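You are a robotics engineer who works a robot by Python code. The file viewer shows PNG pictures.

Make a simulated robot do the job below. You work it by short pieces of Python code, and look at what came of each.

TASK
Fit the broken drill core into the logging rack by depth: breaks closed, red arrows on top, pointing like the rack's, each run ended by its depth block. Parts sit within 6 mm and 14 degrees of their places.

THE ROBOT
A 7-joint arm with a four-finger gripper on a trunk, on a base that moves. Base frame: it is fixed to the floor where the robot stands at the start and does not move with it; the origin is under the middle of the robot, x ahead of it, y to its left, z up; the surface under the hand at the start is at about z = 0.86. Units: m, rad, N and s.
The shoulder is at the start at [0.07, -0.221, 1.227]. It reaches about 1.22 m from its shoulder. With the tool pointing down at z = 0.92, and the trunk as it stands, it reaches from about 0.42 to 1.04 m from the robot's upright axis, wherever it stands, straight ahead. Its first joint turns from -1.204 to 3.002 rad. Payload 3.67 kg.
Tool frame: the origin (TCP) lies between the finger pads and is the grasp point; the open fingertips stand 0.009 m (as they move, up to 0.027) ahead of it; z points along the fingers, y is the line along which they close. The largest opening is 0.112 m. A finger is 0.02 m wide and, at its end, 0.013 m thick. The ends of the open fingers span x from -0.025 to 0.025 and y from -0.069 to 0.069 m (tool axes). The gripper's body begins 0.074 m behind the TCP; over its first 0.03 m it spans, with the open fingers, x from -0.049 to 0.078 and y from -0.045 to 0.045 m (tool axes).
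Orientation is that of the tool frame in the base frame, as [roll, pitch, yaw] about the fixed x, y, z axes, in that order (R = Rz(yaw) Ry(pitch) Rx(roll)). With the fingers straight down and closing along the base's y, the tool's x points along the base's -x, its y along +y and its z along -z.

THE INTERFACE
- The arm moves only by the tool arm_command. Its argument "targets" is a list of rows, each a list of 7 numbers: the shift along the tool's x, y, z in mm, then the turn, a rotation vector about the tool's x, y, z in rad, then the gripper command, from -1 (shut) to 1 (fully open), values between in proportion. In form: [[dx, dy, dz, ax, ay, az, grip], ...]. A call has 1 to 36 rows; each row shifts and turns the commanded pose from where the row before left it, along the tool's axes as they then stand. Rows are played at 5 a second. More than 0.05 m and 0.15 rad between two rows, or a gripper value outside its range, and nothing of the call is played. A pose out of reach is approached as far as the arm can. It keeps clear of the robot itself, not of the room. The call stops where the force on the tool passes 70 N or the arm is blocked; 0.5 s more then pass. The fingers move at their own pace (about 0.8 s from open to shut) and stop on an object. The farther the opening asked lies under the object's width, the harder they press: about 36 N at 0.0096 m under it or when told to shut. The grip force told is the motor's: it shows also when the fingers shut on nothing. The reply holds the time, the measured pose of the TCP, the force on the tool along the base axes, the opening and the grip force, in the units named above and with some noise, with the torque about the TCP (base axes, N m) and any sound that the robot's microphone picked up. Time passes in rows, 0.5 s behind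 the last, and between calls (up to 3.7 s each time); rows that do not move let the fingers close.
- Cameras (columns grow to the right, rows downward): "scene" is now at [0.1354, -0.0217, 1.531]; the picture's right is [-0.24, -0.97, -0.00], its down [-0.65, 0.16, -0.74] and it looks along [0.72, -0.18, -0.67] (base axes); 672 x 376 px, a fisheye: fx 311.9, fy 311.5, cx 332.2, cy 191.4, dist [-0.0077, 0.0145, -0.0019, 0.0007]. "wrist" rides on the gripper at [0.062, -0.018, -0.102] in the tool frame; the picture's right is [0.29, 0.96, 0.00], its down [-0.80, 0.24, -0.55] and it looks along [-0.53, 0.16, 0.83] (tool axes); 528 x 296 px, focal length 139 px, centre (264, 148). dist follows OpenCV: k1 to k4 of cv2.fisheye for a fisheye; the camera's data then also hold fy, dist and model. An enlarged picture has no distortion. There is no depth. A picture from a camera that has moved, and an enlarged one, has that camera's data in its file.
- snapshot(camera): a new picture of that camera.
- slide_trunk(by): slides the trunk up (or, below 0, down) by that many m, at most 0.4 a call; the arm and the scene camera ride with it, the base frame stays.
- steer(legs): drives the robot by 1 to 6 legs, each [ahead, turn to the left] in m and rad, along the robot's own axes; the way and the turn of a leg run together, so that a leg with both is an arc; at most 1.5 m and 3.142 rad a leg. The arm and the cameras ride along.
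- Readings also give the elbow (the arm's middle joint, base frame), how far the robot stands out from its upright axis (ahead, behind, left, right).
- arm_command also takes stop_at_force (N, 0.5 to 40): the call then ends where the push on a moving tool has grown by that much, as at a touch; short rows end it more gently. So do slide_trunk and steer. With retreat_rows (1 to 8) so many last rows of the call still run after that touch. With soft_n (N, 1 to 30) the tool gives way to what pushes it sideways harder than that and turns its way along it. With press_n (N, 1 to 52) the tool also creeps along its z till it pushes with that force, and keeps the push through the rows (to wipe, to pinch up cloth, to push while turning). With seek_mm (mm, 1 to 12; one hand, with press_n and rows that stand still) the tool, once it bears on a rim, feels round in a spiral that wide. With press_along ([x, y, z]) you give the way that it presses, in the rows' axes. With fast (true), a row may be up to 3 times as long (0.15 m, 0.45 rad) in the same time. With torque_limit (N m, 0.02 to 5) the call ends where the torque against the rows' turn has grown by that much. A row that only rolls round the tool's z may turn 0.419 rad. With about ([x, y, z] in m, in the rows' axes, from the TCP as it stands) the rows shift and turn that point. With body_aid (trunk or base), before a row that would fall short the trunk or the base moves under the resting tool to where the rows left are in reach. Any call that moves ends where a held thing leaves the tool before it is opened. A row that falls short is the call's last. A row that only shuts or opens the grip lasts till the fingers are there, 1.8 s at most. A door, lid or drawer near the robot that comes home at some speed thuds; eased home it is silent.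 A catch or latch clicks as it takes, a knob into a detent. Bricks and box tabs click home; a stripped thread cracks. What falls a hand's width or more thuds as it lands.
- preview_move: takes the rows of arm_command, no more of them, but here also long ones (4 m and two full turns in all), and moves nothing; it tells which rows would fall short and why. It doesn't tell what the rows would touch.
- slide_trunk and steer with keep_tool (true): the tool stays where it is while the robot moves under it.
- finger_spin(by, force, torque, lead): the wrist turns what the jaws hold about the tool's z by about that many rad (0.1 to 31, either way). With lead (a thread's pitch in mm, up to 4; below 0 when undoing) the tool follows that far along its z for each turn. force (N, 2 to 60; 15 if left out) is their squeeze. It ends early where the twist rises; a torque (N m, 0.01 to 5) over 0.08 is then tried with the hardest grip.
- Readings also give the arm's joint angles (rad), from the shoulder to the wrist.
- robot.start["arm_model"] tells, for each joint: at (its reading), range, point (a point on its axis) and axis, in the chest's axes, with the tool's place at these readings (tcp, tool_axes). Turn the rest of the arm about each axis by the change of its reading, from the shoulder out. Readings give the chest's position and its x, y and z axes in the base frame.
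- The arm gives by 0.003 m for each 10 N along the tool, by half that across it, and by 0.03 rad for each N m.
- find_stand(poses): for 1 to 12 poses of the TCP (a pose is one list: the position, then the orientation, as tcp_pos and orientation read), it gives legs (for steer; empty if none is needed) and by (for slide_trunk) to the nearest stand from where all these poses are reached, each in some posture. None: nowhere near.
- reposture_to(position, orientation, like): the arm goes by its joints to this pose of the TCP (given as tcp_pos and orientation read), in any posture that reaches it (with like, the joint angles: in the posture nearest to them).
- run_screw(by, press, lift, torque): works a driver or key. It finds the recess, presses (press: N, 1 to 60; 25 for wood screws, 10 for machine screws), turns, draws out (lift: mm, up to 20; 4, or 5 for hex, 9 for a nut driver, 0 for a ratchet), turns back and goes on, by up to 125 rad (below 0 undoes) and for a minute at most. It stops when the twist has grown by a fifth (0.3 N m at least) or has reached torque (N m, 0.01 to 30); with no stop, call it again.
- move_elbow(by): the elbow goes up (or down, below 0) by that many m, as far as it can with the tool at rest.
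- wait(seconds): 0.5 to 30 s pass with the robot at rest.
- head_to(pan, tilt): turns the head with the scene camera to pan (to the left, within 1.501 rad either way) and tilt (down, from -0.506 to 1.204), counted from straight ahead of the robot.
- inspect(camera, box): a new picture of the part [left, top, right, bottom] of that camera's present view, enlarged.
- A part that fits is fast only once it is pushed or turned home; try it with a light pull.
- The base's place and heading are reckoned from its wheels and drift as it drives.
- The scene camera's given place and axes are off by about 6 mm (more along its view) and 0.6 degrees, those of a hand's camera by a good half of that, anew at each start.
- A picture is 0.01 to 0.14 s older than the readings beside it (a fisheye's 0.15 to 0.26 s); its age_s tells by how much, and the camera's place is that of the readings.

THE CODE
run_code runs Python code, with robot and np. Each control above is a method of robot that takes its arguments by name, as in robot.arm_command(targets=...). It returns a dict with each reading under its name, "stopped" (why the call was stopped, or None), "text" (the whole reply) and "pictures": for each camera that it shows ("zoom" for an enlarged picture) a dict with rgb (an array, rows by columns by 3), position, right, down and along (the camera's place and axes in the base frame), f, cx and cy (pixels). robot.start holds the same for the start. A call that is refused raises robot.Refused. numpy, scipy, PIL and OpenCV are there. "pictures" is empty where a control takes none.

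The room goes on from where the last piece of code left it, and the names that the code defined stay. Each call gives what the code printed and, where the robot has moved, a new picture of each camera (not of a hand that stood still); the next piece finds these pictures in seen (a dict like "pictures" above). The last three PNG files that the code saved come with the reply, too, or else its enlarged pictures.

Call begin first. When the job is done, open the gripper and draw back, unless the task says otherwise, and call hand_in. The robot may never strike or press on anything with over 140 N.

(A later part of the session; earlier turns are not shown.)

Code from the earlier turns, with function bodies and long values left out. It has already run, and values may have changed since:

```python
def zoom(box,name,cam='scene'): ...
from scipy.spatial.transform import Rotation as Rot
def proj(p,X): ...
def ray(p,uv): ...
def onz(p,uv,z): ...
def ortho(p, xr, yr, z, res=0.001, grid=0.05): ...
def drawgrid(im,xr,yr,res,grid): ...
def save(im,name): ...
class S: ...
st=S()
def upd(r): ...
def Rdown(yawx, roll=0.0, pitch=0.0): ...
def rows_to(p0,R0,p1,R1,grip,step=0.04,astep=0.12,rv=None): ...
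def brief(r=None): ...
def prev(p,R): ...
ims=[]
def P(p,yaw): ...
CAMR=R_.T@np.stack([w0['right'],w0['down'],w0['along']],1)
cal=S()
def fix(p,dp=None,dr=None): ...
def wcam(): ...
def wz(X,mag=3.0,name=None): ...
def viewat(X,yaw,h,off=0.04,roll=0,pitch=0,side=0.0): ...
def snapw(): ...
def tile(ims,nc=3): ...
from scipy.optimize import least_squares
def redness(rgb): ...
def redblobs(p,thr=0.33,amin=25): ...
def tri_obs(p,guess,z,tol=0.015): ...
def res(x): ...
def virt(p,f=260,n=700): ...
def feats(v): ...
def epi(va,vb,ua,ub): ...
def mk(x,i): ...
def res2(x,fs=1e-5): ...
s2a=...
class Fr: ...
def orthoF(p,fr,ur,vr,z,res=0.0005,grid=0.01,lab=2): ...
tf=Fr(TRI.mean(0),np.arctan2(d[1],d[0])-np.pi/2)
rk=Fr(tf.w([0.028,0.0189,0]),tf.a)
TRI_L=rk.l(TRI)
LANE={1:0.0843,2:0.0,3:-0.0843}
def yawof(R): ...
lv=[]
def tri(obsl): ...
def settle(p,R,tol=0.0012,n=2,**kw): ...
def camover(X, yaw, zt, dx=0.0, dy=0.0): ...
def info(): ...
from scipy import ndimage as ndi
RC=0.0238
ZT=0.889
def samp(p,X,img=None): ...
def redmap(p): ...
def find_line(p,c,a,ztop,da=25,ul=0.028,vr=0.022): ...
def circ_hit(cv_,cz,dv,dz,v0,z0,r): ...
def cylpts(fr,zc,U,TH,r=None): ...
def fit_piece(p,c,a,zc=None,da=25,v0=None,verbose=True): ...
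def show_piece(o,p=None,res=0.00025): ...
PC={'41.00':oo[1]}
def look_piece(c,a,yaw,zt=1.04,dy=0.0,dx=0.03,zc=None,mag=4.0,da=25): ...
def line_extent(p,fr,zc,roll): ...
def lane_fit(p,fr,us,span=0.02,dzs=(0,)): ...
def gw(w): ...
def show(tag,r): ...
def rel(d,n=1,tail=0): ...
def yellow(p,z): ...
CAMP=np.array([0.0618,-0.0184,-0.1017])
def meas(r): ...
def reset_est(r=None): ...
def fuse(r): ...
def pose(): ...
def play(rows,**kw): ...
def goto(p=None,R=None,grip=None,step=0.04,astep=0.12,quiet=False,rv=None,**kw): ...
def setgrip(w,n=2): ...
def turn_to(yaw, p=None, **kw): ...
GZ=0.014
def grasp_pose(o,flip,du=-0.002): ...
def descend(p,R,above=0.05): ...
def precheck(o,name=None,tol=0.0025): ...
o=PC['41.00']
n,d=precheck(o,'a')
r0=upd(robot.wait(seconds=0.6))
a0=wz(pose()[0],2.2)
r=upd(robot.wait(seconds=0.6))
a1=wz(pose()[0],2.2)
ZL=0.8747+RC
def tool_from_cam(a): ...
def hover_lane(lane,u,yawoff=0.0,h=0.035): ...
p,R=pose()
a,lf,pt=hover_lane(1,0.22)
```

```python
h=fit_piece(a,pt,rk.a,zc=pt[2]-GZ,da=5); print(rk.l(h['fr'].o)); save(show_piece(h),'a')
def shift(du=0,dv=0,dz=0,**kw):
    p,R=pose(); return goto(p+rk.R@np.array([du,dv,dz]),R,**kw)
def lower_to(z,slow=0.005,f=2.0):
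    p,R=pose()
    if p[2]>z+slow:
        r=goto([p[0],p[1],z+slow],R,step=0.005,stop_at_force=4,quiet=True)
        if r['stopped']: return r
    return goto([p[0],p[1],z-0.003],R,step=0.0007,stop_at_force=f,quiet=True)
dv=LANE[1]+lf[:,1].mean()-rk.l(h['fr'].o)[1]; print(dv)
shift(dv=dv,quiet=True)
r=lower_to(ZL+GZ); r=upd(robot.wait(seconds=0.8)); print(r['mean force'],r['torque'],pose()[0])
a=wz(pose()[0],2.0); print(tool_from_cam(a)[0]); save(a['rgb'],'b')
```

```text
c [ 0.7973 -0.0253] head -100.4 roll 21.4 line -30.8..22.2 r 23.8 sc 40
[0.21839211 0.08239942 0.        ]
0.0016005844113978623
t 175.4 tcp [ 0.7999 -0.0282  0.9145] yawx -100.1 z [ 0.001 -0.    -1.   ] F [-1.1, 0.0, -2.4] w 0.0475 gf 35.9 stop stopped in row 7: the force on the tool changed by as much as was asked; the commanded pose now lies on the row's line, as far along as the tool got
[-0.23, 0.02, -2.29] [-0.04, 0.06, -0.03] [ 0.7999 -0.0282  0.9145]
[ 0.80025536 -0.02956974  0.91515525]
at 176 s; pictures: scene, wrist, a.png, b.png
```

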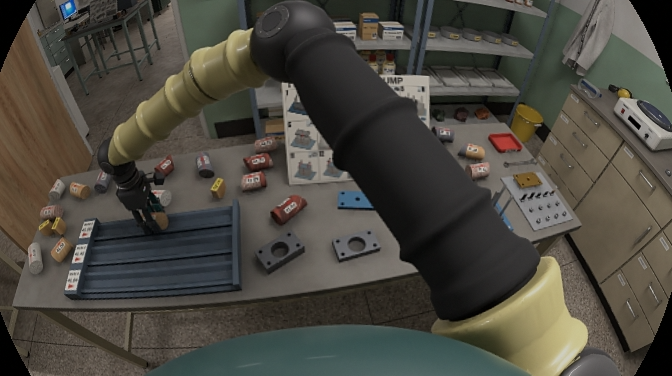

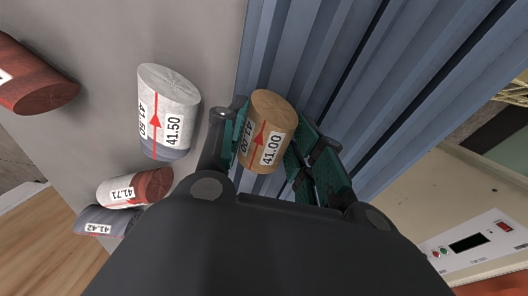

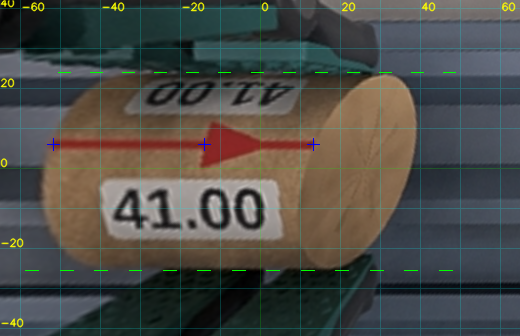

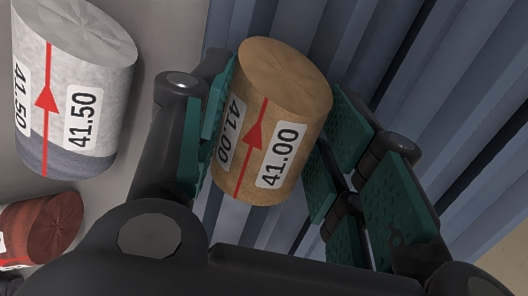

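```python
def mf(t=0.8):
    r=upd(robot.wait(seconds=t)); return np.array(r['mean force'])
for i in range(5):
    shift(dz=-0.0008,quiet=True); f=mf(); print(np.round(pose()[0],4),st.r['tcp_pos'],f,st.r['torque'])
    if f[2]>-0.5: break
```

```text
[ 0.8    -0.0282  0.9141] [0.8, -0.0282, 0.9144] [-0.29  0.28  0.42] [-0.08, 0.05, -0.02]
at 177 s; pictures: scene, wrist
```

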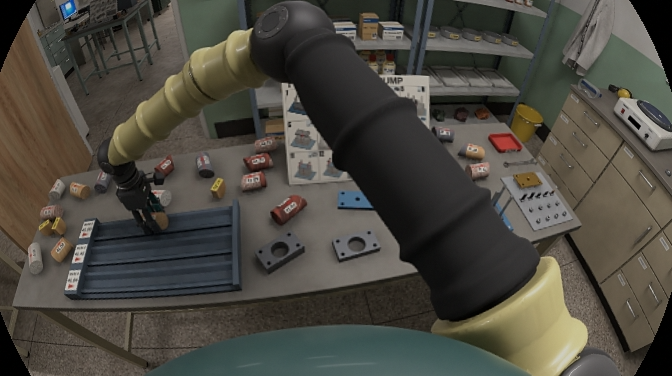

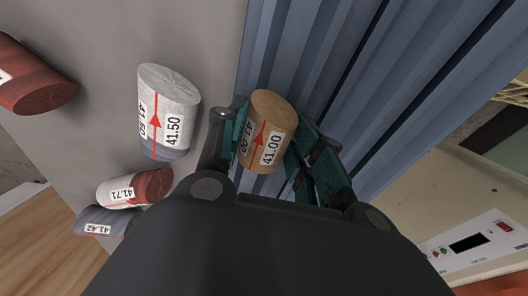

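```python
def release(w=0.066,up=0.05):
    setgrip(w,2); p,R=pose(); goto(p+[0,0,0.02],R,step=0.007,quiet=True); goto(p+[0,0,up],R,quiet=True)
release(); upd(robot.wait(seconds=0.5))
c=rk.w([0.218,LANE[1],0.91]); a=wz(c,2.6)
for zc in (0.8985,0.9005):
    n=fit_piece(a,c,rk.a,zc,da=5); print(np.round(rk.l(n['fr'].o),4))
save(show_piece(n),'a')
```

```text
c [ 0.8    -0.0262] head -100.7 roll 22.3 line -31.8..22.8 r 24.1 sc 62
[0.2188 0.0852 0.    ]
c [ 0.8001 -0.0271] head -100.7 roll 22.0 line -31.2..22.6 r 23.8 sc 63
[0.2196 0.0855 0.    ]
at 180 s; pictures: scene, wrist, a.png
```

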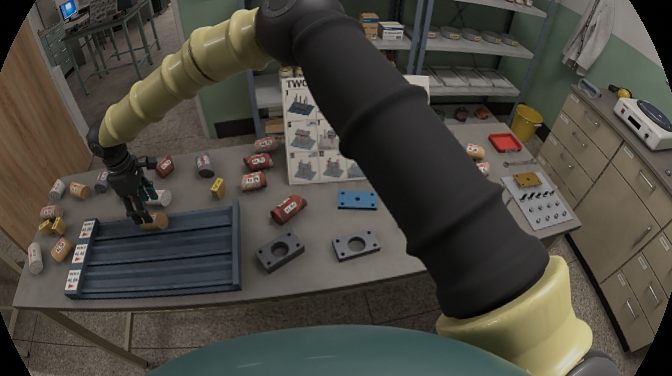

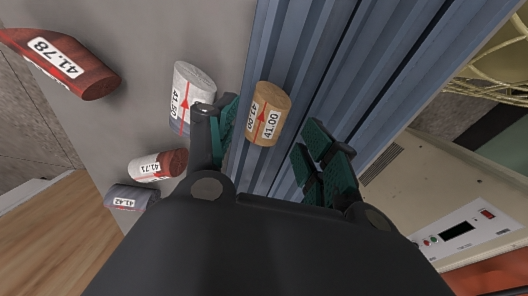

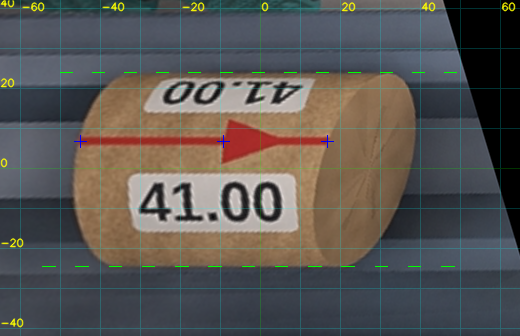

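```python
ZL=0.900
def pick(name,flip,w=0.070,du=-0.002,tilt=0.0):
    o=PC[name]; p,R=grasp_pose(o,flip,du)
    goto(p+[0,0,0.09],R,grip=gw(w),quiet=True); goto(p+[0,0,0.05],R,step=0.015,quiet=True); upd(robot.wait(seconds=0.5))
    n,d=precheck(o,'pre')
    if np.abs(d[:2]).max()>0.005 or abs(n['roll']-o['roll'])>0.12 or abs((n['u1']-n['u0'])-(o['u1']-o['u0']))>0.004: raise RuntimeError('piece not where it was')
    pt,Rt=tool_from_cam(n['view']); p2,R2=grasp_pose(n,flip,du)
    p0,R0=pose(); tgt=p0+(p2-pt); tgt[2]=0.5*(tgt[2]+p[2])
    Rn=R0@Rot.from_rotvec([0,0,Rot.from_matrix(Rt.T@R2).as_rotvec()[2]]).as_matrix()
    print('  fix',np.round((tgt-p)*1000,1))
    goto([tgt[0],tgt[1],p0[2]-0.005],Rn,quiet=True)
    r=goto(tgt,Rn,stop_at_force=5,step=0.01,quiet=True)
    if r['stopped']: raise RuntimeError('stopped on the way down')
    setgrip(0.034,2); brief()
    if not 0.045<st.r['width']<0.051: raise RuntimeError('odd width')
    goto(tgt+[0,0,0.03],Rn,step=0.01,quiet=True); f=mf(0.6); print('  weight',f,st.r['width'])
    st.held=name; st.flip=flip
    return n
def to_right(p,yaw):
    q,R=pose(); goto([q[0],q[1],1.08],R,quiet=True)
    goto([0.68,-0.3,1.11],Rdown(np.radians(-100)),quiet=True); goto([0.66,-0.87,1.11],Rdown(np.radians(-100)),quiet=True); info()
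    if st.r['elbow'][2]<1.5: upd(robot.move_elbow(by=0.2)); info()
    goto([p[0],p[1],1.08],Rdown(yaw),quiet=True); info()
o=PC['42.12']; to_right(o['fr'].o,o['fr'].a)
n=pick('42.12',False,w=0.068)
```

```text
elbow [0.2049, -1.0033, 1.3916] q [2.443, 1.14, 0.686, 1.869, -1.272, -1.424, -1.049]
elbow [0.2563, -0.869, 1.5848] q [2.728, 0.665, 0.035, 1.868, -0.787, -0.958, -1.344]
elbow [0.2664, -0.9135, 1.533] q [2.623, 0.771, 0.016, 1.644, -0.808, -1.018, -1.576]
c [ 0.6962 -0.9954] head -97.1 roll -49.2 line -10.0..35.8 r 23.5 sc 66
  moved (mm) [-4.7 15.3]
Traceback (most recent call last):
  File "code37", line 26, in <module>
    n=pick('42.12',False,w=0.068)
  File "code37", line 7, in pick
    if np.abs(d[:2]).max()>0.005 or abs(n['roll']-o['roll'])>0.12 or abs((n['u1']-n['u0'])-(o['u1']-o['u0']))>0.004: raise RuntimeError('piece not where it was')
                                                                                                                     ^^^^^^^^^^^^^^^^^^^^^^^^^^^^^^^^^^^^^^^^^^^^
RuntimeError: piece not where it was
at 193 s; pictures: scene, wrist, pre.png
```

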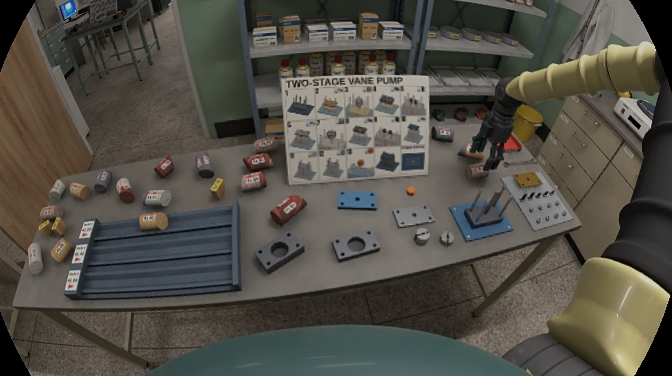

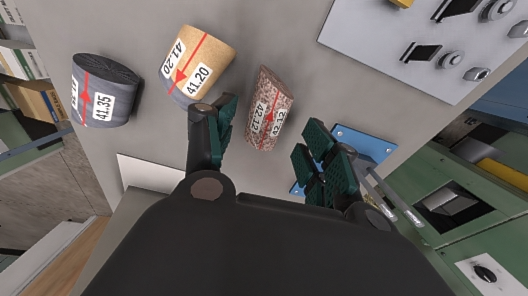

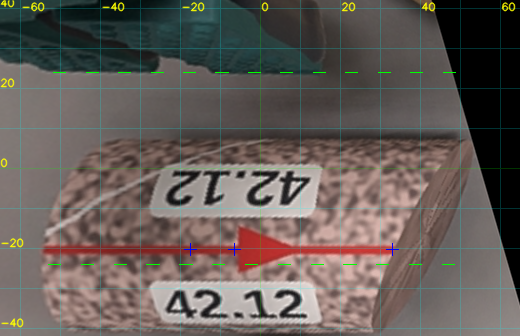

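```python
import inspect as _i
def fit_piece(p,c,a,zc=None,da=25,v0=None,verbose=True,roll0=0.0,vspan=0.012):
    zc=zc or ZT
    sc,a,vl=find_line(p,c,a,zc+RC,da)
    fr=Fr(c,a); cu,cv_,cz=fr.l(p['position'])
    us=np.arange(-0.016,0.016,0.0005); vs=np.arange(-0.055,0.055,0.0001)
    U,Vv=np.meshgrid(us,vs); I=samp(p,fr.w(np.stack([U,Vv,np.full_like(U,zc)],-1)))
    L=np.log(I+20); ch=np.stack([L[...,0]-L[...,1],L[...,2]-L[...,1]],-1)*3
    Ff=np.concatenate([L.mean(-1,keepdims=True),ch],-1).mean(1)
    g=np.linalg.norm(ndi.gaussian_filter1d(Ff,3,axis=0,order=1),axis=1)
    best=None; zl=zc+RC*np.cos(roll0); vm=cv_+(vl-cv_)*(cz-zl)/(cz-zc-RC)-RC*np.sin(roll0)
    for vc in np.arange(vm-vspan,vm+vspan+1e-6,0.0001):
        D=np.hypot(vc-cv_,cz-zc); ph=np.arctan2(vc-cv_,cz-zc)
        for r in (RC-0.0003,RC,RC+0.0003):
            al=np.arcsin(r/D); e=cv_+(cz-zc)*np.tan([ph-al,ph+al]); ge=np.interp(e,vs,g)
            s_=np.sqrt(ge).sum()
            if best is None or s_>best[0]: best=(s_,vc,r)
    vc=best[1] if v0 is None else v0
    roll=circ_hit(cv_,cz,vl-cv_,zc+RC-cz,vc,zc,RC)
    fr=Fr(fr.w([0,vc,0]),a)
    u0,u1,ub,sg=line_extent(p,fr,zc,roll)
    fr=Fr(fr.w([ub,0,0]),a); u0-=ub;u1-=ub
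    if sg<0: fr=Fr(fr.o,a+np.pi); roll=-roll; u0,u1=-u1,-u0
    fr=Fr(fr.o,(fr.a+np.pi)%(2*np.pi)-np.pi)
    o=dict(fr=fr,roll=roll,u0=u0,u1=u1,zc=zc,r=best[2],view=p)
    if verbose: print('c',np.round(fr.o[:2],4),'head %.1f roll %.1f line %.1f..%.1f r %.1f sc %.0f'%(np.degrees(fr.a),np.degrees(roll),u0*1e3,u1*1e3,best[2]*1e3,sc))
    return o
def precheck(o,name=None):
    fr=o['fr']; a=wz(fr.w([0,0,o['zc']+0.015]),2.6)
    try: n=fit_piece(a,fr.o,fr.a,o['zc'],da=6,roll0=o['roll'],vspan=0.003)
    except Exception as e:
        save(a['rgb'],'pre'); raise
    if name: save(show_piece(n),name)
    d=fr.l(n['fr'].o); print('  moved (mm)',np.round(d[:2]*1000,1))
    return n,d
n=pick('42.12',False,w=0.068)
```

```text
c [ 0.6788 -0.9981] head -97.2 roll 0.0 line -41.4..33.6 r 23.8 sc 66
  moved (mm) [ 0.2 -1.7]
  fix [-1.9  0.8 -0.5]
t 200.5 tcp [ 0.6795 -0.9951  0.9026] yawx -97.4 z [ 0.002  0.002 -1.   ] F [-0.1, -0.1, 0.2] w 0.0476 gf 35.6 stop None
  weight [ 0.24  0.02 -3.51] 0.0476
at 202 s; pictures: scene, wrist, pre.png
```

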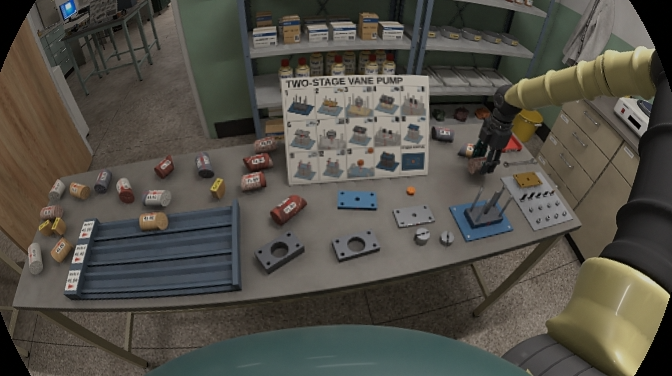

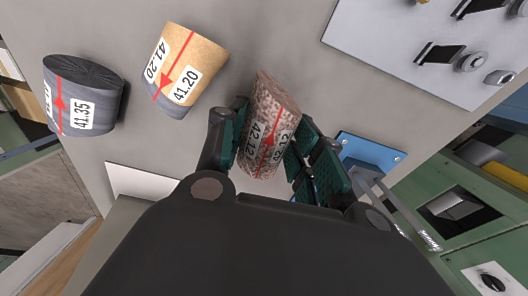

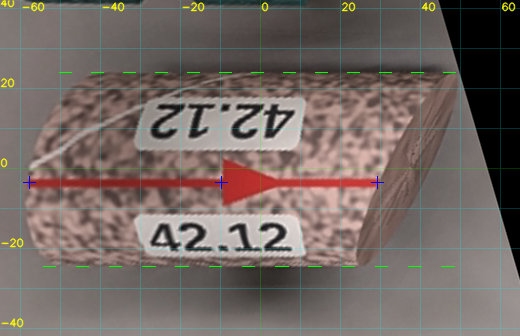

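```python
def hover_lane(lane,u,yawoff=0.0,h=0.035,us=(0.075,0.09)):
    R=Rdown(rk.a+yawoff); p=rk.w([u,LANE[lane],ZL+GZ+h])
    goto(p+[0,0,0.04],R,quiet=True); goto(p,R,quiet=True,step=0.02); upd(robot.wait(seconds=0.5))
    a=wz(p+R@np.array([0.04,0,0.06]),1.5); s=1 if abs(yawoff)<1 else -1
    lf=lane_fit(a,rk,[u+s*x for x in us],span=0.008); pt,Rt=tool_from_cam(a)
    print('  lane',np.round(lf,4).tolist(),'tool by cam',np.round(rk.l(pt),4),'est',np.round(rk.l(pose()[0]),4))
    return a,lf,pt
def set_down(z,f0=None,maxn=9):
    p,R=pose()
    if f0 is None: f0=mf(0.8)
    if p[2]>z+0.003:
        r=goto([p[0],p[1],z+0.003],R,step=0.005,stop_at_force=4,quiet=True)
    for i in range(maxn):
        f=mf(0.6)
        if f[2]-f0[2]>1.8: break
        shift(dz=-0.0008,quiet=True)
    print('  down at',np.round(rk.l(pose()[0]),4),'df',np.round(f-f0,2),'steps',i)
    return f-f0
def from_right():
    q,R=pose(); goto([q[0],q[1],1.0],R,quiet=True); goto([q[0]-0.02,q[1],1.08],R,quiet=True)
    goto([0.66,-0.9,1.11],Rdown(rk.a),quiet=True); goto([0.66,-0.3,1.10],Rdown(rk.a),quiet=True); info()
def park(lane,u):
    a,lf,pt=hover_lane(lane,u); save(a['rgb'],'a')
    if np.ptp(lf[:,1])>0.001: raise RuntimeError('lane fit unsure')
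    shift(dv=LANE[lane]+lf[:,1].mean()-rk.l(pt)[1],quiet=True)
    df=set_down(ZL+GZ)
    if df[2]<1.8 or pose()[0][2]>ZL+GZ+0.005: raise RuntimeError('not seated')
    release(); upd(robot.wait(seconds=0.5))
    c=rk.w([u,LANE[lane],0.91]); a=wz(c,2.6)
    n=fit_piece(a,c,rk.a,ZL,da=5,vspan=0.004); print(np.round(rk.l(n['fr'].o),4)); save(show_piece(n),'b')
    return n
from_right(); n=park(2,0.33)
```

```text
elbow [0.4065, -0.5132, 1.6685] q [2.641, -0.063, 0.674, 2.051, -0.412, -0.698, -0.648]
  lane [[0.405, 0.0015, 1.8409, 0.4696], [0.42, 0.0014, 1.465, 0.3647]] tool by cam [3.309e-01 3.000e-04 9.487e-01] est [3.304e-01 3.000e-04 9.487e-01]
  down at [0.3303 0.0019 0.9139] df [1.75 1.34 5.44] steps 5
c [ 0.6994 -0.123 ] head -100.2 roll 0.7 line -41.6..33.8 r 23.8 sc 75
[0.3316 0.003  0.    ]
at 227 s; pictures: scene, wrist, a.png, b.png
```

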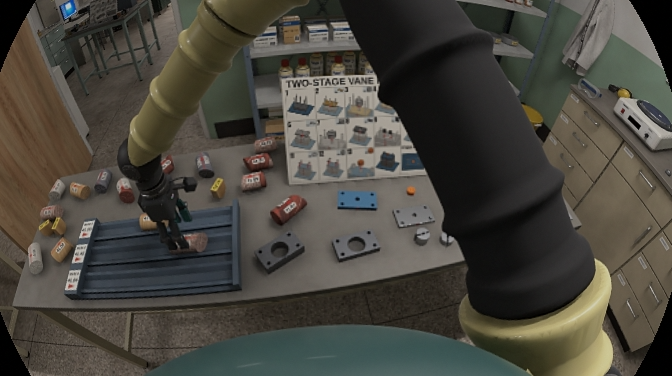

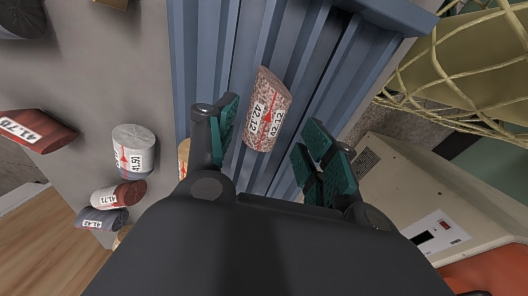

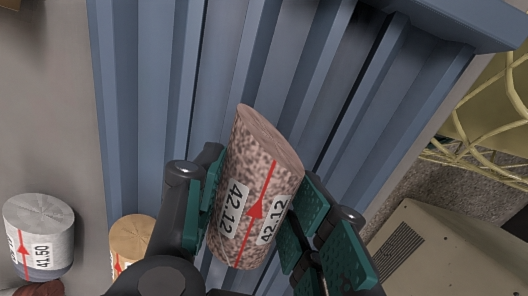

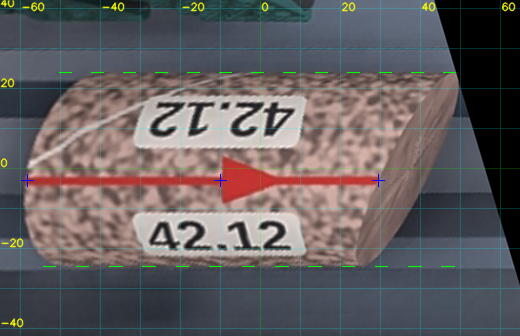

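```python
o=PC['41.20']; to_right(o['fr'].o,o['fr'].a-np.pi)
n=pick('41.20',True,w=0.070,du=-0.004)
from_right(); n=park(3,0.21)
```

```text
elbow [0.2098, -0.9667, 1.4664] q [2.641, 0.993, 0.382, 1.881, -1.136, -1.255, -1.105]
elbow [0.3267, -0.7361, 1.6542] q [2.704, 0.332, -0.225, 1.881, -0.286, -0.768, -1.742]
elbow [0.4276, -0.7913, 1.5458] q [2.393, 0.398, -0.267, 1.363, -0.12, -0.951, -1.529]
c [ 0.7692 -1.0316] head 53.0 roll -0.0 line -40.8..27.8 r 23.8 sc 74
  moved (mm) [ 0.6 -1. ]
  fix [-0.6  0.1  0.2]
t 244.7 tcp [ 0.7637 -1.0322  0.9009] yawx -127.2 z [ 0.003 -0.001 -1.   ] F [-0.1, -0.6, 1.3] w 0.0474 gf 35.9 stop None
  weight [ 0.03  0.16 -3.39] 0.0474
elbow [0.3811, -0.4521, 1.6793] q [2.726, -0.18, 0.581, 2.046, -0.136, -0.663, -0.89]
  lane [[0.285, 0.0014, 0.8046, 0.3534], [0.3, 0.0015, 0.6537, 0.2414]] tool by cam [ 0.2106 -0.0852  0.9463] est [ 0.2102 -0.0845  0.9474]
  down at [ 0.2098 -0.0826  0.9128] df [-0.72 -0.55  6.21] steps 6
c [0.6381 0.0155] head 79.8 roll -0.2 line -40.8..28.0 r 23.8 sc 62
[ 0.2058 -0.0815  0.    ]
at 276 s; pictures: scene, wrist, pre.png, a.png, b.png
```

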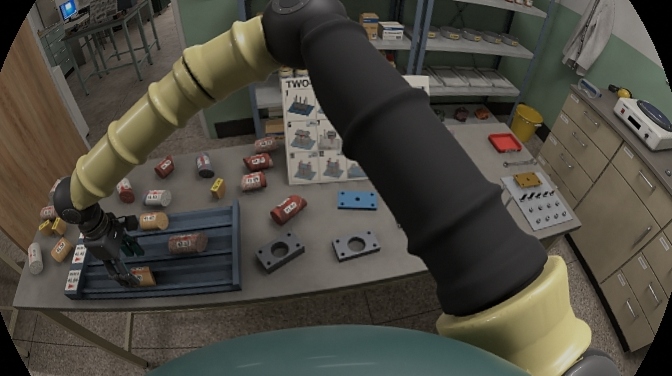

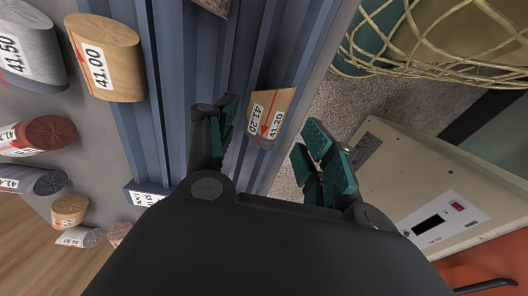

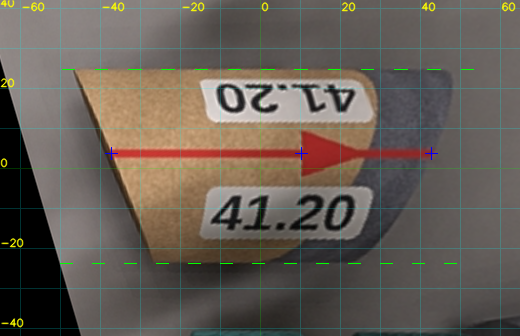

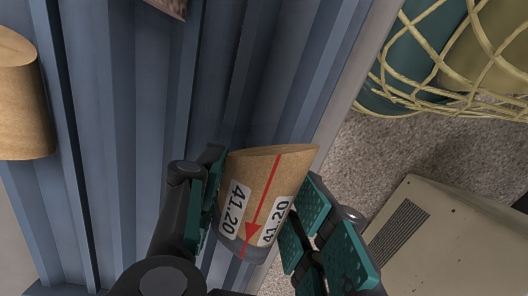

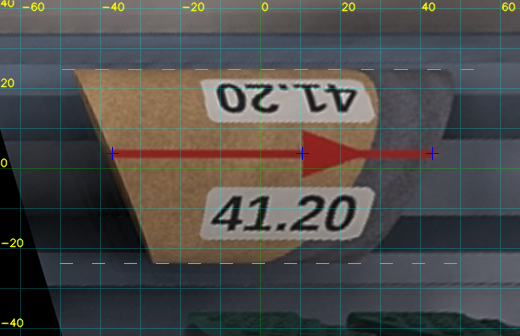

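```python
o=PC['41.35']; to_right([0.72,-1.0],o['fr'].a)
goto([o['fr'].o[0],o['fr'].o[1],1.05],quiet=True); info()
n=pick('41.35',False,w=0.070,du=-0.002); info()
q,R=pose(); goto([q[0],q[1],0.99],R,quiet=True); goto([0.74,-1.0,1.02],R,quiet=True)
from_right(); n=park(3,0.34)
```

```text
elbow [0.1986, -1.02, 1.3193] q [2.152, 1.244, 1.073, 1.892, -1.382, -1.567, -1.0]
elbow [0.2203, -0.9368, 1.5145] q [2.702, 0.883, 0.225, 1.892, -1.03, -1.127, -1.171]
elbow [0.2789, -0.94, 1.4886] q [2.512, 0.855, 0.22, 1.546, -0.929, -1.127, -1.122]
elbow [0.4327, -0.8859, 1.4306] q [2.149, 0.644, 0.41, 1.127, -0.761, -1.175, -1.227]
c [ 0.8727 -0.9889] head -119.6 roll -5.3 line -35.8..32.8 r 23.5 sc 91
  moved (mm) [0.8 1.8]
  fix [-0.1 -1.4 -0.5]
t 296.1 tcp [ 0.872  -0.988   0.9053] yawx -119.5 z [ 0.003  0.003 -1.   ] F [-0.8, -0.8, 1.0] w 0.0473 gf 35.4 stop None
  weight [ 0.22 -0.18 -3.41] 0.0473
elbow [0.4566, -0.8908, 1.3786] q [2.011, 0.653, 0.422, 1.129, -0.78, -1.04, -1.22]
elbow [0.4442, -0.5932, 1.6335] q [2.513, 0.077, 0.805, 2.053, -0.709, -0.803, -0.396]
  lane [[0.415, 0.0035, 1.1716, 0.3457], [0.43, 0.0032, 0.7071, 0.1963]] tool by cam [ 0.3392 -0.0849  0.9491] est [ 0.3398 -0.0845  0.9487]
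  down at [ 0.3393 -0.0806  0.9171] df [-1.96  0.12  2.21] steps 0
c [ 0.6189 -0.1166] head -100.1 roll -6.3 line -36.8..33.0 r 24.1 sc 83
[ 0.3392 -0.0774  0.    ]
at 319 s; pictures: scene, wrist, pre.png, a.png, b.png
```

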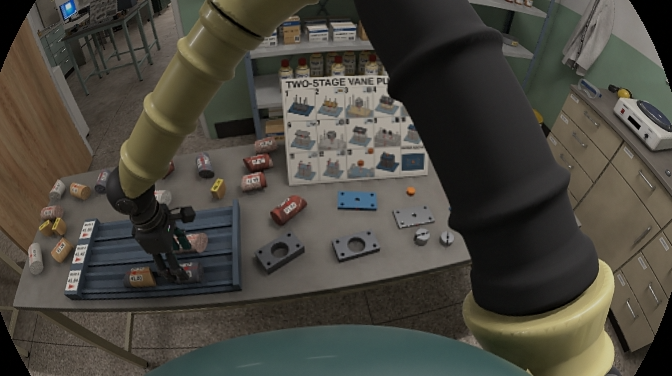

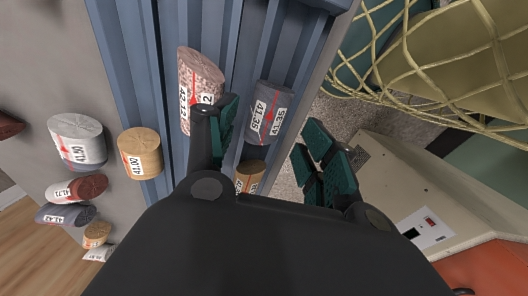

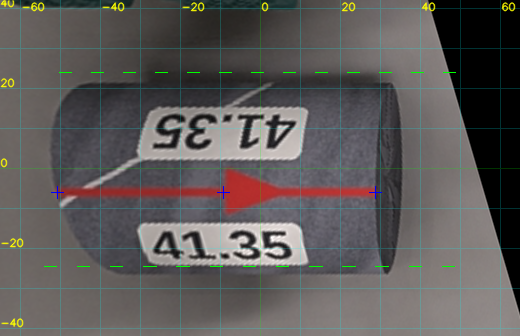

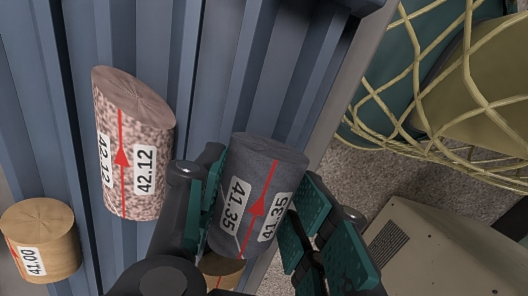

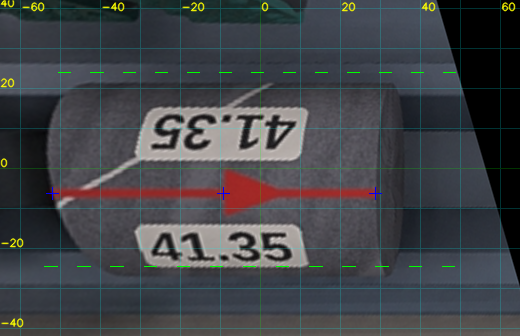

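```python
print('door',onz(ims[2],np.array([[590,183],[745,147]])/1.5,0.0))
print('side table legs',onz(ims[2],np.array([[472,207],[563,183]])/1.5,0.0))
print('cupboards',onz(ims[2],np.array([[290,365],[262,170]])/1.5,0.0))
print('our table leg',onz(ims[2],np.array([[567,381]])/1.5,0.0))
print(rk.o, rk.w([-0.10,-0.545,0]), st.r['robot x, y, heading'])
q,R=pose(); goto([q[0],q[1],1.1],R,quiet=True)
goto([0.58,-0.45,1.16],Rdown(np.radians(-170))); info(); print(st.r['stands out'])
```

```text
door [[1.39041957e+00 1.25839993e+00 2.22044605e-16]
 [2.48542610e+00 1.04445209e+00 0.00000000e+00]]
side table legs [[0.81603145 1.41821977 0.        ]
 [1.27420278 1.32693327 0.        ]]
cupboards [[-0.19258302  1.09414407  0.        ]
 [-0.00263549  2.36210424  0.        ]]
our table leg [[0.65767212 0.49733417 0.        ]]
[0.75408067 0.2040401  0.        ] [0.23474201 0.39720417 0.        ] [0.1084, -0.285, -0.209]
t 322.9 tcp [ 0.5801 -0.4459  1.1603] yawx -169.9 z [-0.001  0.004 -1.   ] F [-0.1, -0.5, 0.4] w 0.0666 gf 0.2 stop None
elbow [0.3094, -0.7272, 1.6652] q [2.737, 0.38, 0.665, 2.292, -0.724, -0.876, 0.686]
[0.562, 0.28, 0.3, 0.483]
at 323 s; pictures: scene, wrist
```

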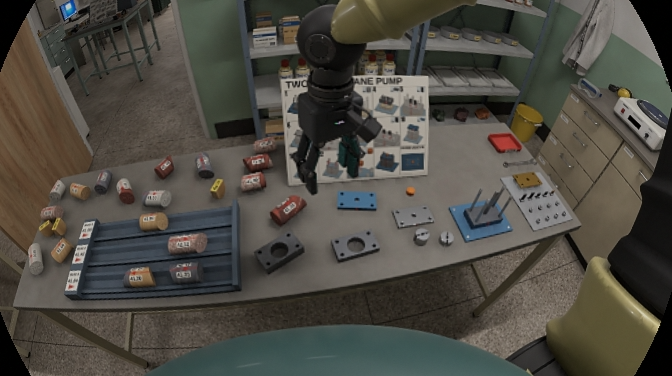

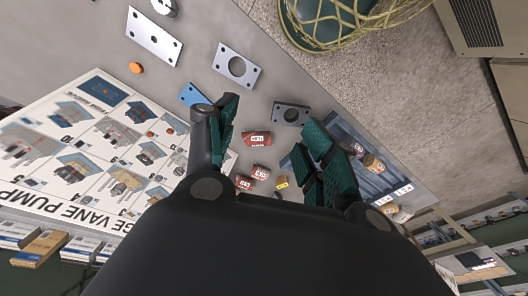

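```python
def base(): return np.array(st.r['robot x, y, heading'])
def drive(legs):
    r=upd(robot.steer(legs=legs)); reset_est(); print(base(),r['stopped']); return r
tg=rk.w([-0.10,-0.545,0])[:2]
b=base(); d=tg-b[:2]; drive([[0,float(np.arctan2(d[1],d[0])-b[2])]])
b=base(); d=tg-b[:2]; e=float(np.arctan2(d[1],d[0])-b[2]); print(e)
drive([[float(np.linalg.norm(d)),float(2*e)]])
b=base(); drive([[0,float(np.radians(-10)-b[2])]])
print(rk.l(np.r_[base()[:2],0]))
upd(robot.head_to(pan=-0.25,tilt=0.85))
```

```text
[ 0.1048 -0.2771  1.365 ] None
0.015424610709205089
[0.2354 0.3841 1.393 ] None
[ 0.2351  0.3878 -0.143 ] None
[-0.09080104 -0.54301363  0.        ]
at 336 s; pictures: scene, wrist
```

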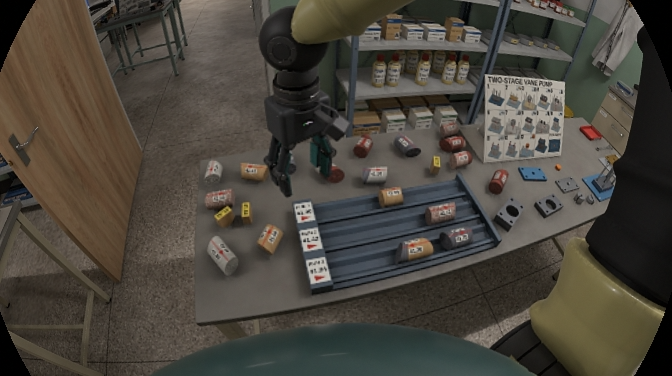

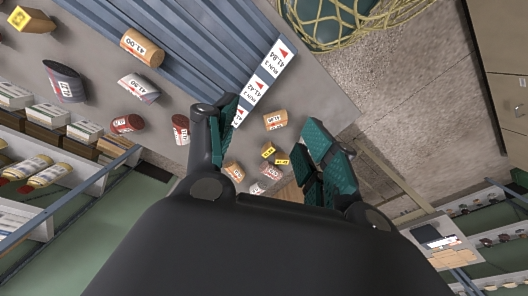

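```python
def trunk(by,**kw):
    r=upd(robot.slide_trunk(by=by,**kw)); reset_est(); print('trunk',r['trunk travel left (down, up)'],r['stopped'])
trunk(0.08)
goto(rk.w([0.02,0,1.12]),Rdown(np.radians(150)),quiet=True); info()
upd(robot.move_elbow(by=0.2)); info()
turn_to(80,rk.w([0.015,0,1.04])); info(); upd(robot.wait(seconds=0.6))
a=wz(rk.w([0.0,0,0.9]),1.6,'a')
o=tri_obs(a,rk.w(TRI_L),0.9007,tol=0.04)
for k in o: print(k,rk.l(o[k][1])-TRI_L[k])
```

```text
trunk [-0.755, 0.085] None
elbow [0.5285, 0.0362, 1.741] q [2.653, 0.185, 0.335, 2.293, -0.672, -0.52, 1.203]
elbow [0.5227, 0.0995, 1.7611] q [2.69, 0.059, 0.258, 2.293, -0.393, -0.445, 0.942]
elbow [0.5919, 0.2033, 1.7169] q [2.562, -0.161, 0.148, 2.288, 0.209, -0.262, 1.609]
2 [-0.00317923 -0.01708478 -0.00018699]
1 [-3.51529531e-03 -1.71353738e-02  8.35322778e-05]
0 [-4.18046927e-03 -1.71609180e-02  2.31230581e-05]
at 343 s; pictures: scene, wrist, a.png
```

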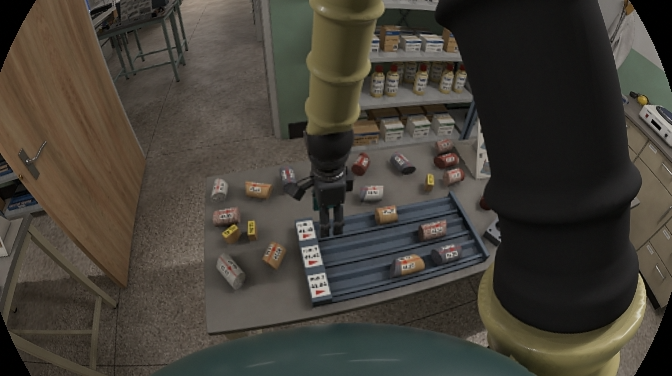

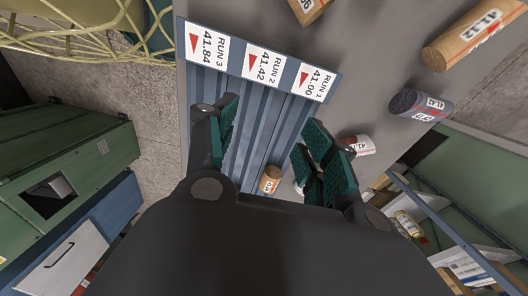

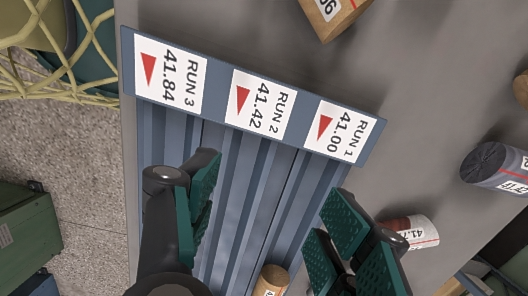

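```python
def refit_head(a,tol=0.02):
    global rk
    o=tri_obs(a,rk.w(TRI_L),0.9007,tol=tol); W=np.array([o[k][1] for k in range(3)])
    d=W[0]-W[2]; ang=np.arctan2(d[1],d[0])-np.pi/2
    f=Fr([0,0],ang); rk=Fr(W.mean(0)-f.w(TRI_L.mean(0)),ang); print(rk.o,np.degrees(ang))
refit_head(a,0.04)
print(np.round(lane_fit(a,rk,[0.02,0.04]),4))
LF=[]
for u in (0.14,0.28,0.42):
    goto(rk.w([u,0.0,1.03]),Rdown(rk.a+np.pi),quiet=True); upd(robot.wait(seconds=0.5)); info()
    a=wz(rk.w([u-0.03,0,0.89]),1.5); lf=lane_fit(a,rk,[u-0.05,u-0.02,u+0.005],span=0.01); print(np.round(lf,4).tolist()); LF.append(lf)
save(orthoF(a,rk,(0.3,0.5),(-0.14,0.14),0.9007,0.0003),'a')
for q,yaw in (([0.03,-0.0843,0.914],80),([0.14,-0.0843,0.914],80),([0.14,-0.0843,1.0],80),([-0.33,0.325,0.903],-50),([0.54,0.375,0.903],80)):
    print(q); prev(rk.w(q),Rdown(np.radians(yaw)))
```

```text
[0.73802682 0.21066767 0.        ] -99.66485531632911
[[ 2.0000e-02 -1.0000e-04  2.2142e+00  5.8060e-01]
 [ 4.0000e-02  1.0000e-04  1.9121e+00  5.3360e-01]]
elbow [0.5885, 0.1021, 1.7183] q [2.545, 0.017, -0.045, 2.347, 0.051, -0.197, 1.499]
[[0.09, 0.0011, 2.1393, 0.5512], [0.12, 0.0011, 2.1631, 0.5903], [0.145, 0.0011, 2.0676, 0.6565]]
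elbow [0.5635, -0.0026, 1.7091] q [2.55, 0.209, -0.279, 2.292, -0.063, -0.229, 1.307]
[[0.23, 0.002, 1.0415, 0.374], [0.26, 0.0021, 1.7346, 0.5145], [0.285, 0.0022, 1.1716, 0.4583]]
elbow [0.5103, -0.097, 1.6956] q [2.594, 0.401, -0.473, 2.152, -0.19, -0.332, 1.168]
[[0.37, 0.0041, 1.2677, 0.3706], [0.4, 0.004, 2.2832, 0.5831], [0.425, 0.0039, 2.3306, 0.6341]]
[0.03, -0.0843, 0.914]
every row is in reach
[0.14, -0.0843, 0.914]
every row is in reach
[0.14, -0.0843, 1.0]
would fall short: row 3 (row 3: joint 4 at its end (1 is at the shoulder); short by 0.013 m and 0.0 rad; the last pose is in reach with the trunk moved by 0.05 m; with body_aid the robot looks for a place from which the rows are in reach)
[-0.33, 0.325, 0.903]
would fall short: row 6, 7, 8, 9 (row 6: the arm would meet the robot's body; short by 0.022 m and 0.07 rad; another posture of the arm reaches the last pose; with body_aid the robot looks for a place from which the rows are in reach)
[0.54, 0.375, 0.903]
every row is in reach
at 350 s; pictures: scene, wrist, a.png
```

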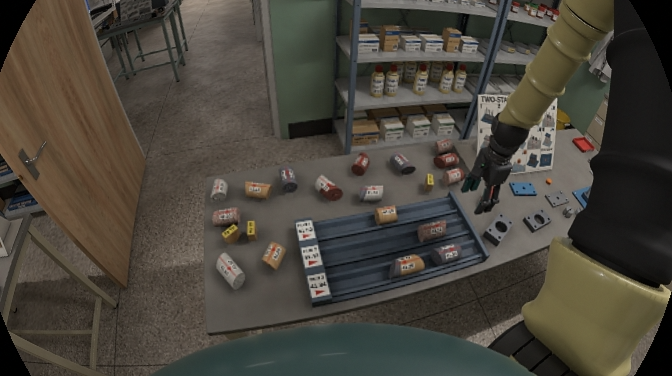

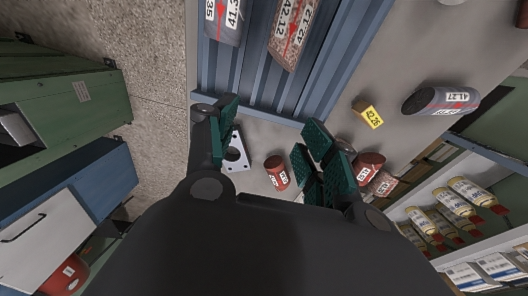

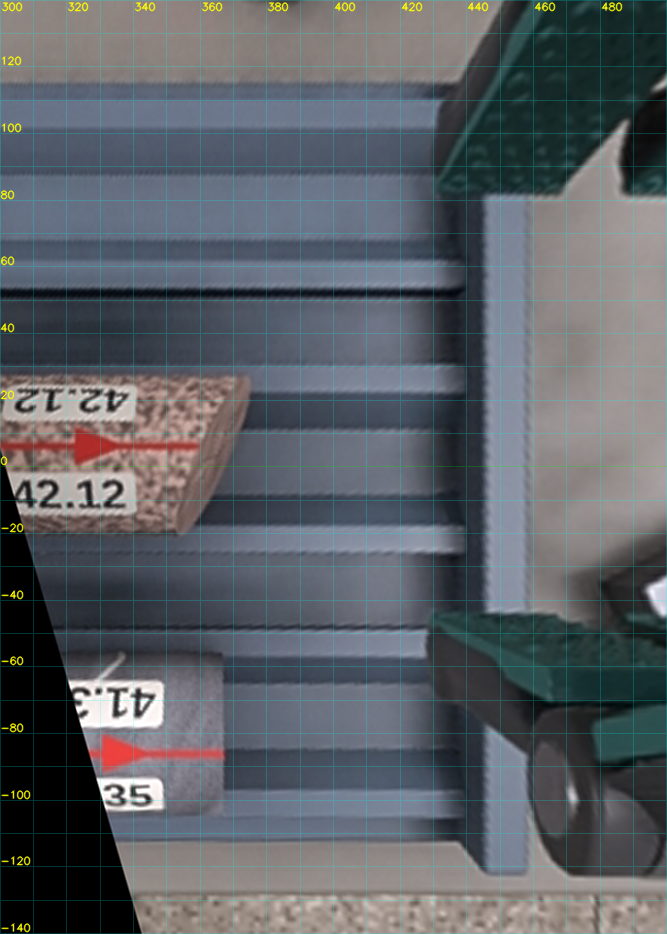

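```python
zc_=CAMR.T@np.array([0,0,1.]); print('now',cal.dr@zc_)
def res3(x): return np.r_[res2(x),(x[3:6]@zc_-(s2a.x[3:6]@zc_+DY))/0.0005]
for DY in (-0.008,0.008):
    s3=least_squares(res3,s2a.x,x_scale=0.001,max_nfev=30); print(DY,np.round(s3.x[:6],4),s3.cost)
    T3=s3.x[-9:].reshape(3,3); d=T3[0]-T3[2]; print('  head',np.degrees(np.arctan2(d[1],d[0]))-90,T3[:,2])
    aa=fix(a,s3.x[:3],s3.x[3:6]); print(np.round(lane_fit(aa,rk,[0.37,0.425],span=0.01),4).tolist())
    aa=fix(lv[1],s3.x[:3],s3.x[3:6]); print(np.round(lane_fit(aa,Fr(tf.w([0.028,0.0189,0]),tf.a),[0.3,0.38],span=0.01),4).tolist())
    if DY<0: s3n=s3
    else: s3p=s3
```

```text
now 0.007645737156498115
-0.008 [-0.0039  0.0032 -0.0042 -0.0085  0.0018  0.0011] 252.23241974957241
  head -99.57294102266394 [0.90065676 0.90060595 0.90087952]
[[0.37, 0.004, 1.265, 0.3709], [0.425, 0.0042, 2.3289, 0.6437]]
[[0.3, 0.0033, 1.8349, 0.5567], [0.38, 0.0039, 2.2054, 0.5093]]
0.008 [-0.0032  0.003  -0.0042 -0.0086 -0.0074  0.0136] 252.21391614564524
  head -100.43753780148995 [0.90066707 0.90060151 0.90087267]
[[0.37, 0.0043, 1.2708, 0.3705], [0.425, 0.0037, 2.332, 0.6362]]
[[0.3, 0.0043, 1.8899, 0.593], [0.38, 0.0036, 2.1826, 0.5147]]
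at 350 s; pictures: none, as the robot has not moved
```

```python
DY=-0.009; s3=least_squares(res3,s3n.x,x_scale=0.001,max_nfev=30); cal.dp=s3.x[:3].copy(); cal.dr=s3.x[3:6].copy(); print(cal.dp,cal.dr)
rk=Fr(rk.o,rk.a+np.radians(0.55))
sc=robot.snapshot(camera='scene')['pictures']['scene']
save(orthoF(sc,rk,(-0.42,0.66),(-0.2,0.46),0.895,0.0008,0.05,1),'top')
```

```text
[-0.00390496  0.00323946 -0.00419231] [-0.00846411  0.00242885  0.00028578]
at 350 s; pictures: top.png
```

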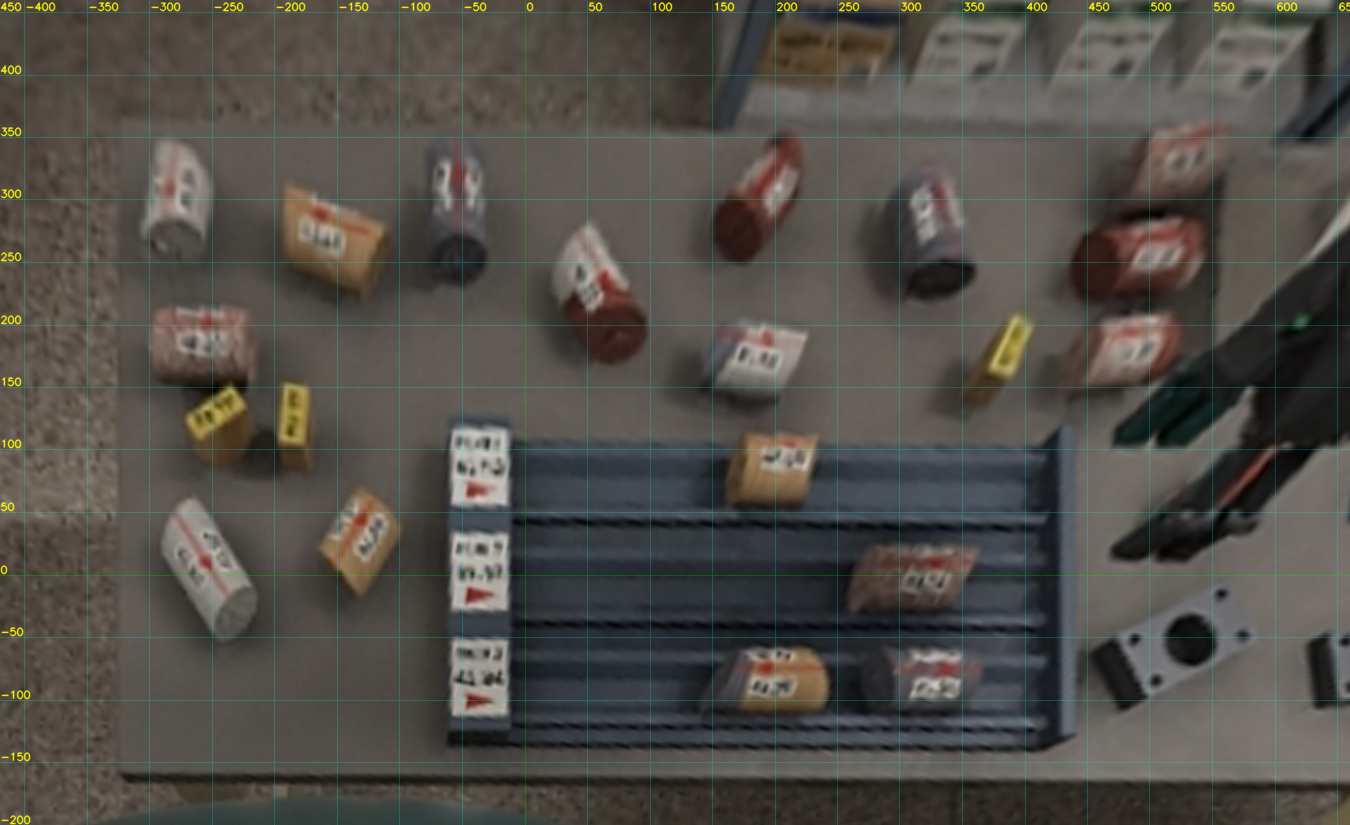

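```python
def look(u,v,a_rel,yaw_rel,zc=None,zt=1.03,da=25,roll0=0.0,vspan=0.012,dx=0.03,mag=4.0):
    c=rk.w([u,v,(zc or ZT)+0.01]); yaw=np.degrees(rk.a)+yaw_rel
    p,R=camover(c,yaw,zt,dx,0); q=pose()[0]
    if q[2]<zt-0.01: goto([q[0],q[1],zt],quiet=True)
    turn_to(yaw,p); upd(robot.wait(seconds=0.5))
    a=wz(c,mag); st.last=a
    o=fit_piece(a,c,rk.a+np.radians(a_rel),zc,da,roll0=roll0,vspan=vspan)
    print('   rack frame',np.round(rk.l(o['fr'].o)[:2],4),'rel head %.1f'%((np.degrees(o['fr'].a-rk.a)+180)%360-180),'q',st.r['joint angles'],'elbow',st.r['elbow'])
    return o
PC['41.00']=look(0.216,0.0843,0,180,zc=ZL,da=5,roll0=np.radians(22.4),vspan=0.003)
n=pick('41.00',True,w=0.068)
goto(pose()[0]+[0,0,0.06],quiet=True)
prev(rk.w([-0.135,-0.075,0.92]),Rdown(rk.a+np.radians(270),np.radians(-16)))
```

```text
c [ 0.7859 -0.0135] head -99.8 roll 21.6 line -31.4..22.8 r 23.8 sc 80
   rack frame [0.2138 0.0828] rel head -0.7 q [2.47, 0.148, -0.173, 2.084, -0.012, -0.374, 1.37] elbow [0.6042, 0.0252, 1.689]
c [ 0.7868 -0.0151] head -99.8 roll 21.3 line -31.8..22.6 r 23.8 sc 67
  moved (mm) [1.4 1.2]
  fix [ 1.8 -0.8 -0.3]
t 359.5 tcp [ 0.787  -0.0112  0.912 ] yawx 80.1 z [-0.003 -0.004 -1.   ] F [-1.6, -1.0, -1.2] w 0.0473 gf 35.9 stop None
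  weight [-0.22 -0.3  -2.94] 0.0473
every row is in reach
at 362 s; pictures: scene, wrist, pre.png
```

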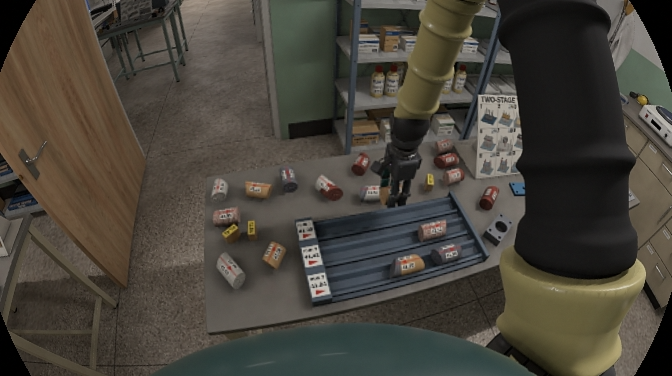

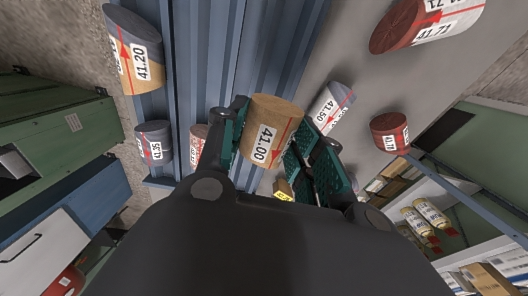

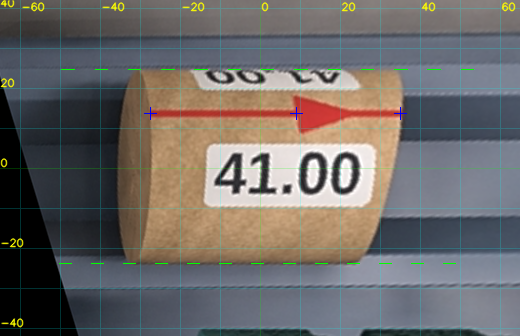

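```python
_,Rg=pose(); ld=Rg.T@(np.sin(n['roll'])*n['fr'].R[:,1]+np.cos(n['roll'])*np.array([0,0,1.]))
Rv=Rdown(rk.a+np.radians(270)); Rt=Rdown(rk.a+np.radians(270),np.radians(-16))
print('line tilt after',np.degrees(np.arccos((Rt@ld)[2])))
ax=rk.w([-0.135,-0.075,ZT])
goto(rk.w([-0.05,0.02,1.01]),Rdown(rk.a+np.radians(230)),quiet=True); info()
goto(ax+[0,0,0.10],Rv,quiet=True); info()
goto(ax+[0,0,0.04]-Rt[:,2]*GZ,Rt); info()
a=snapw(); save(orthoF(a,rk,(-0.26,-0.02),(-0.17,0.05),0.865,0.0004),'a')
```

```text
line tilt after 5.29895236520828
elbow [0.6249, 0.2137, 1.6856] q [2.473, -0.187, 0.288, 2.227, -0.18, -0.232, 1.225]
elbow [0.6533, 0.1897, 1.6633] q [2.389, -0.124, 0.588, 2.32, -1.227, -0.326, 1.747]
t 369.6 tcp [0.6856 0.3526 0.943 ] yawx 170.9 z [ 0.043  0.268 -0.963] F [-0.3, 0.4, -2.8] w 0.0473 gf 35.8 stop None
elbow [0.7089, 0.009, 1.5463] q [2.107, 0.201, 0.634, 2.354, -2.005, -0.405, 2.224]
at 370 s; pictures: scene, wrist, a.png
```

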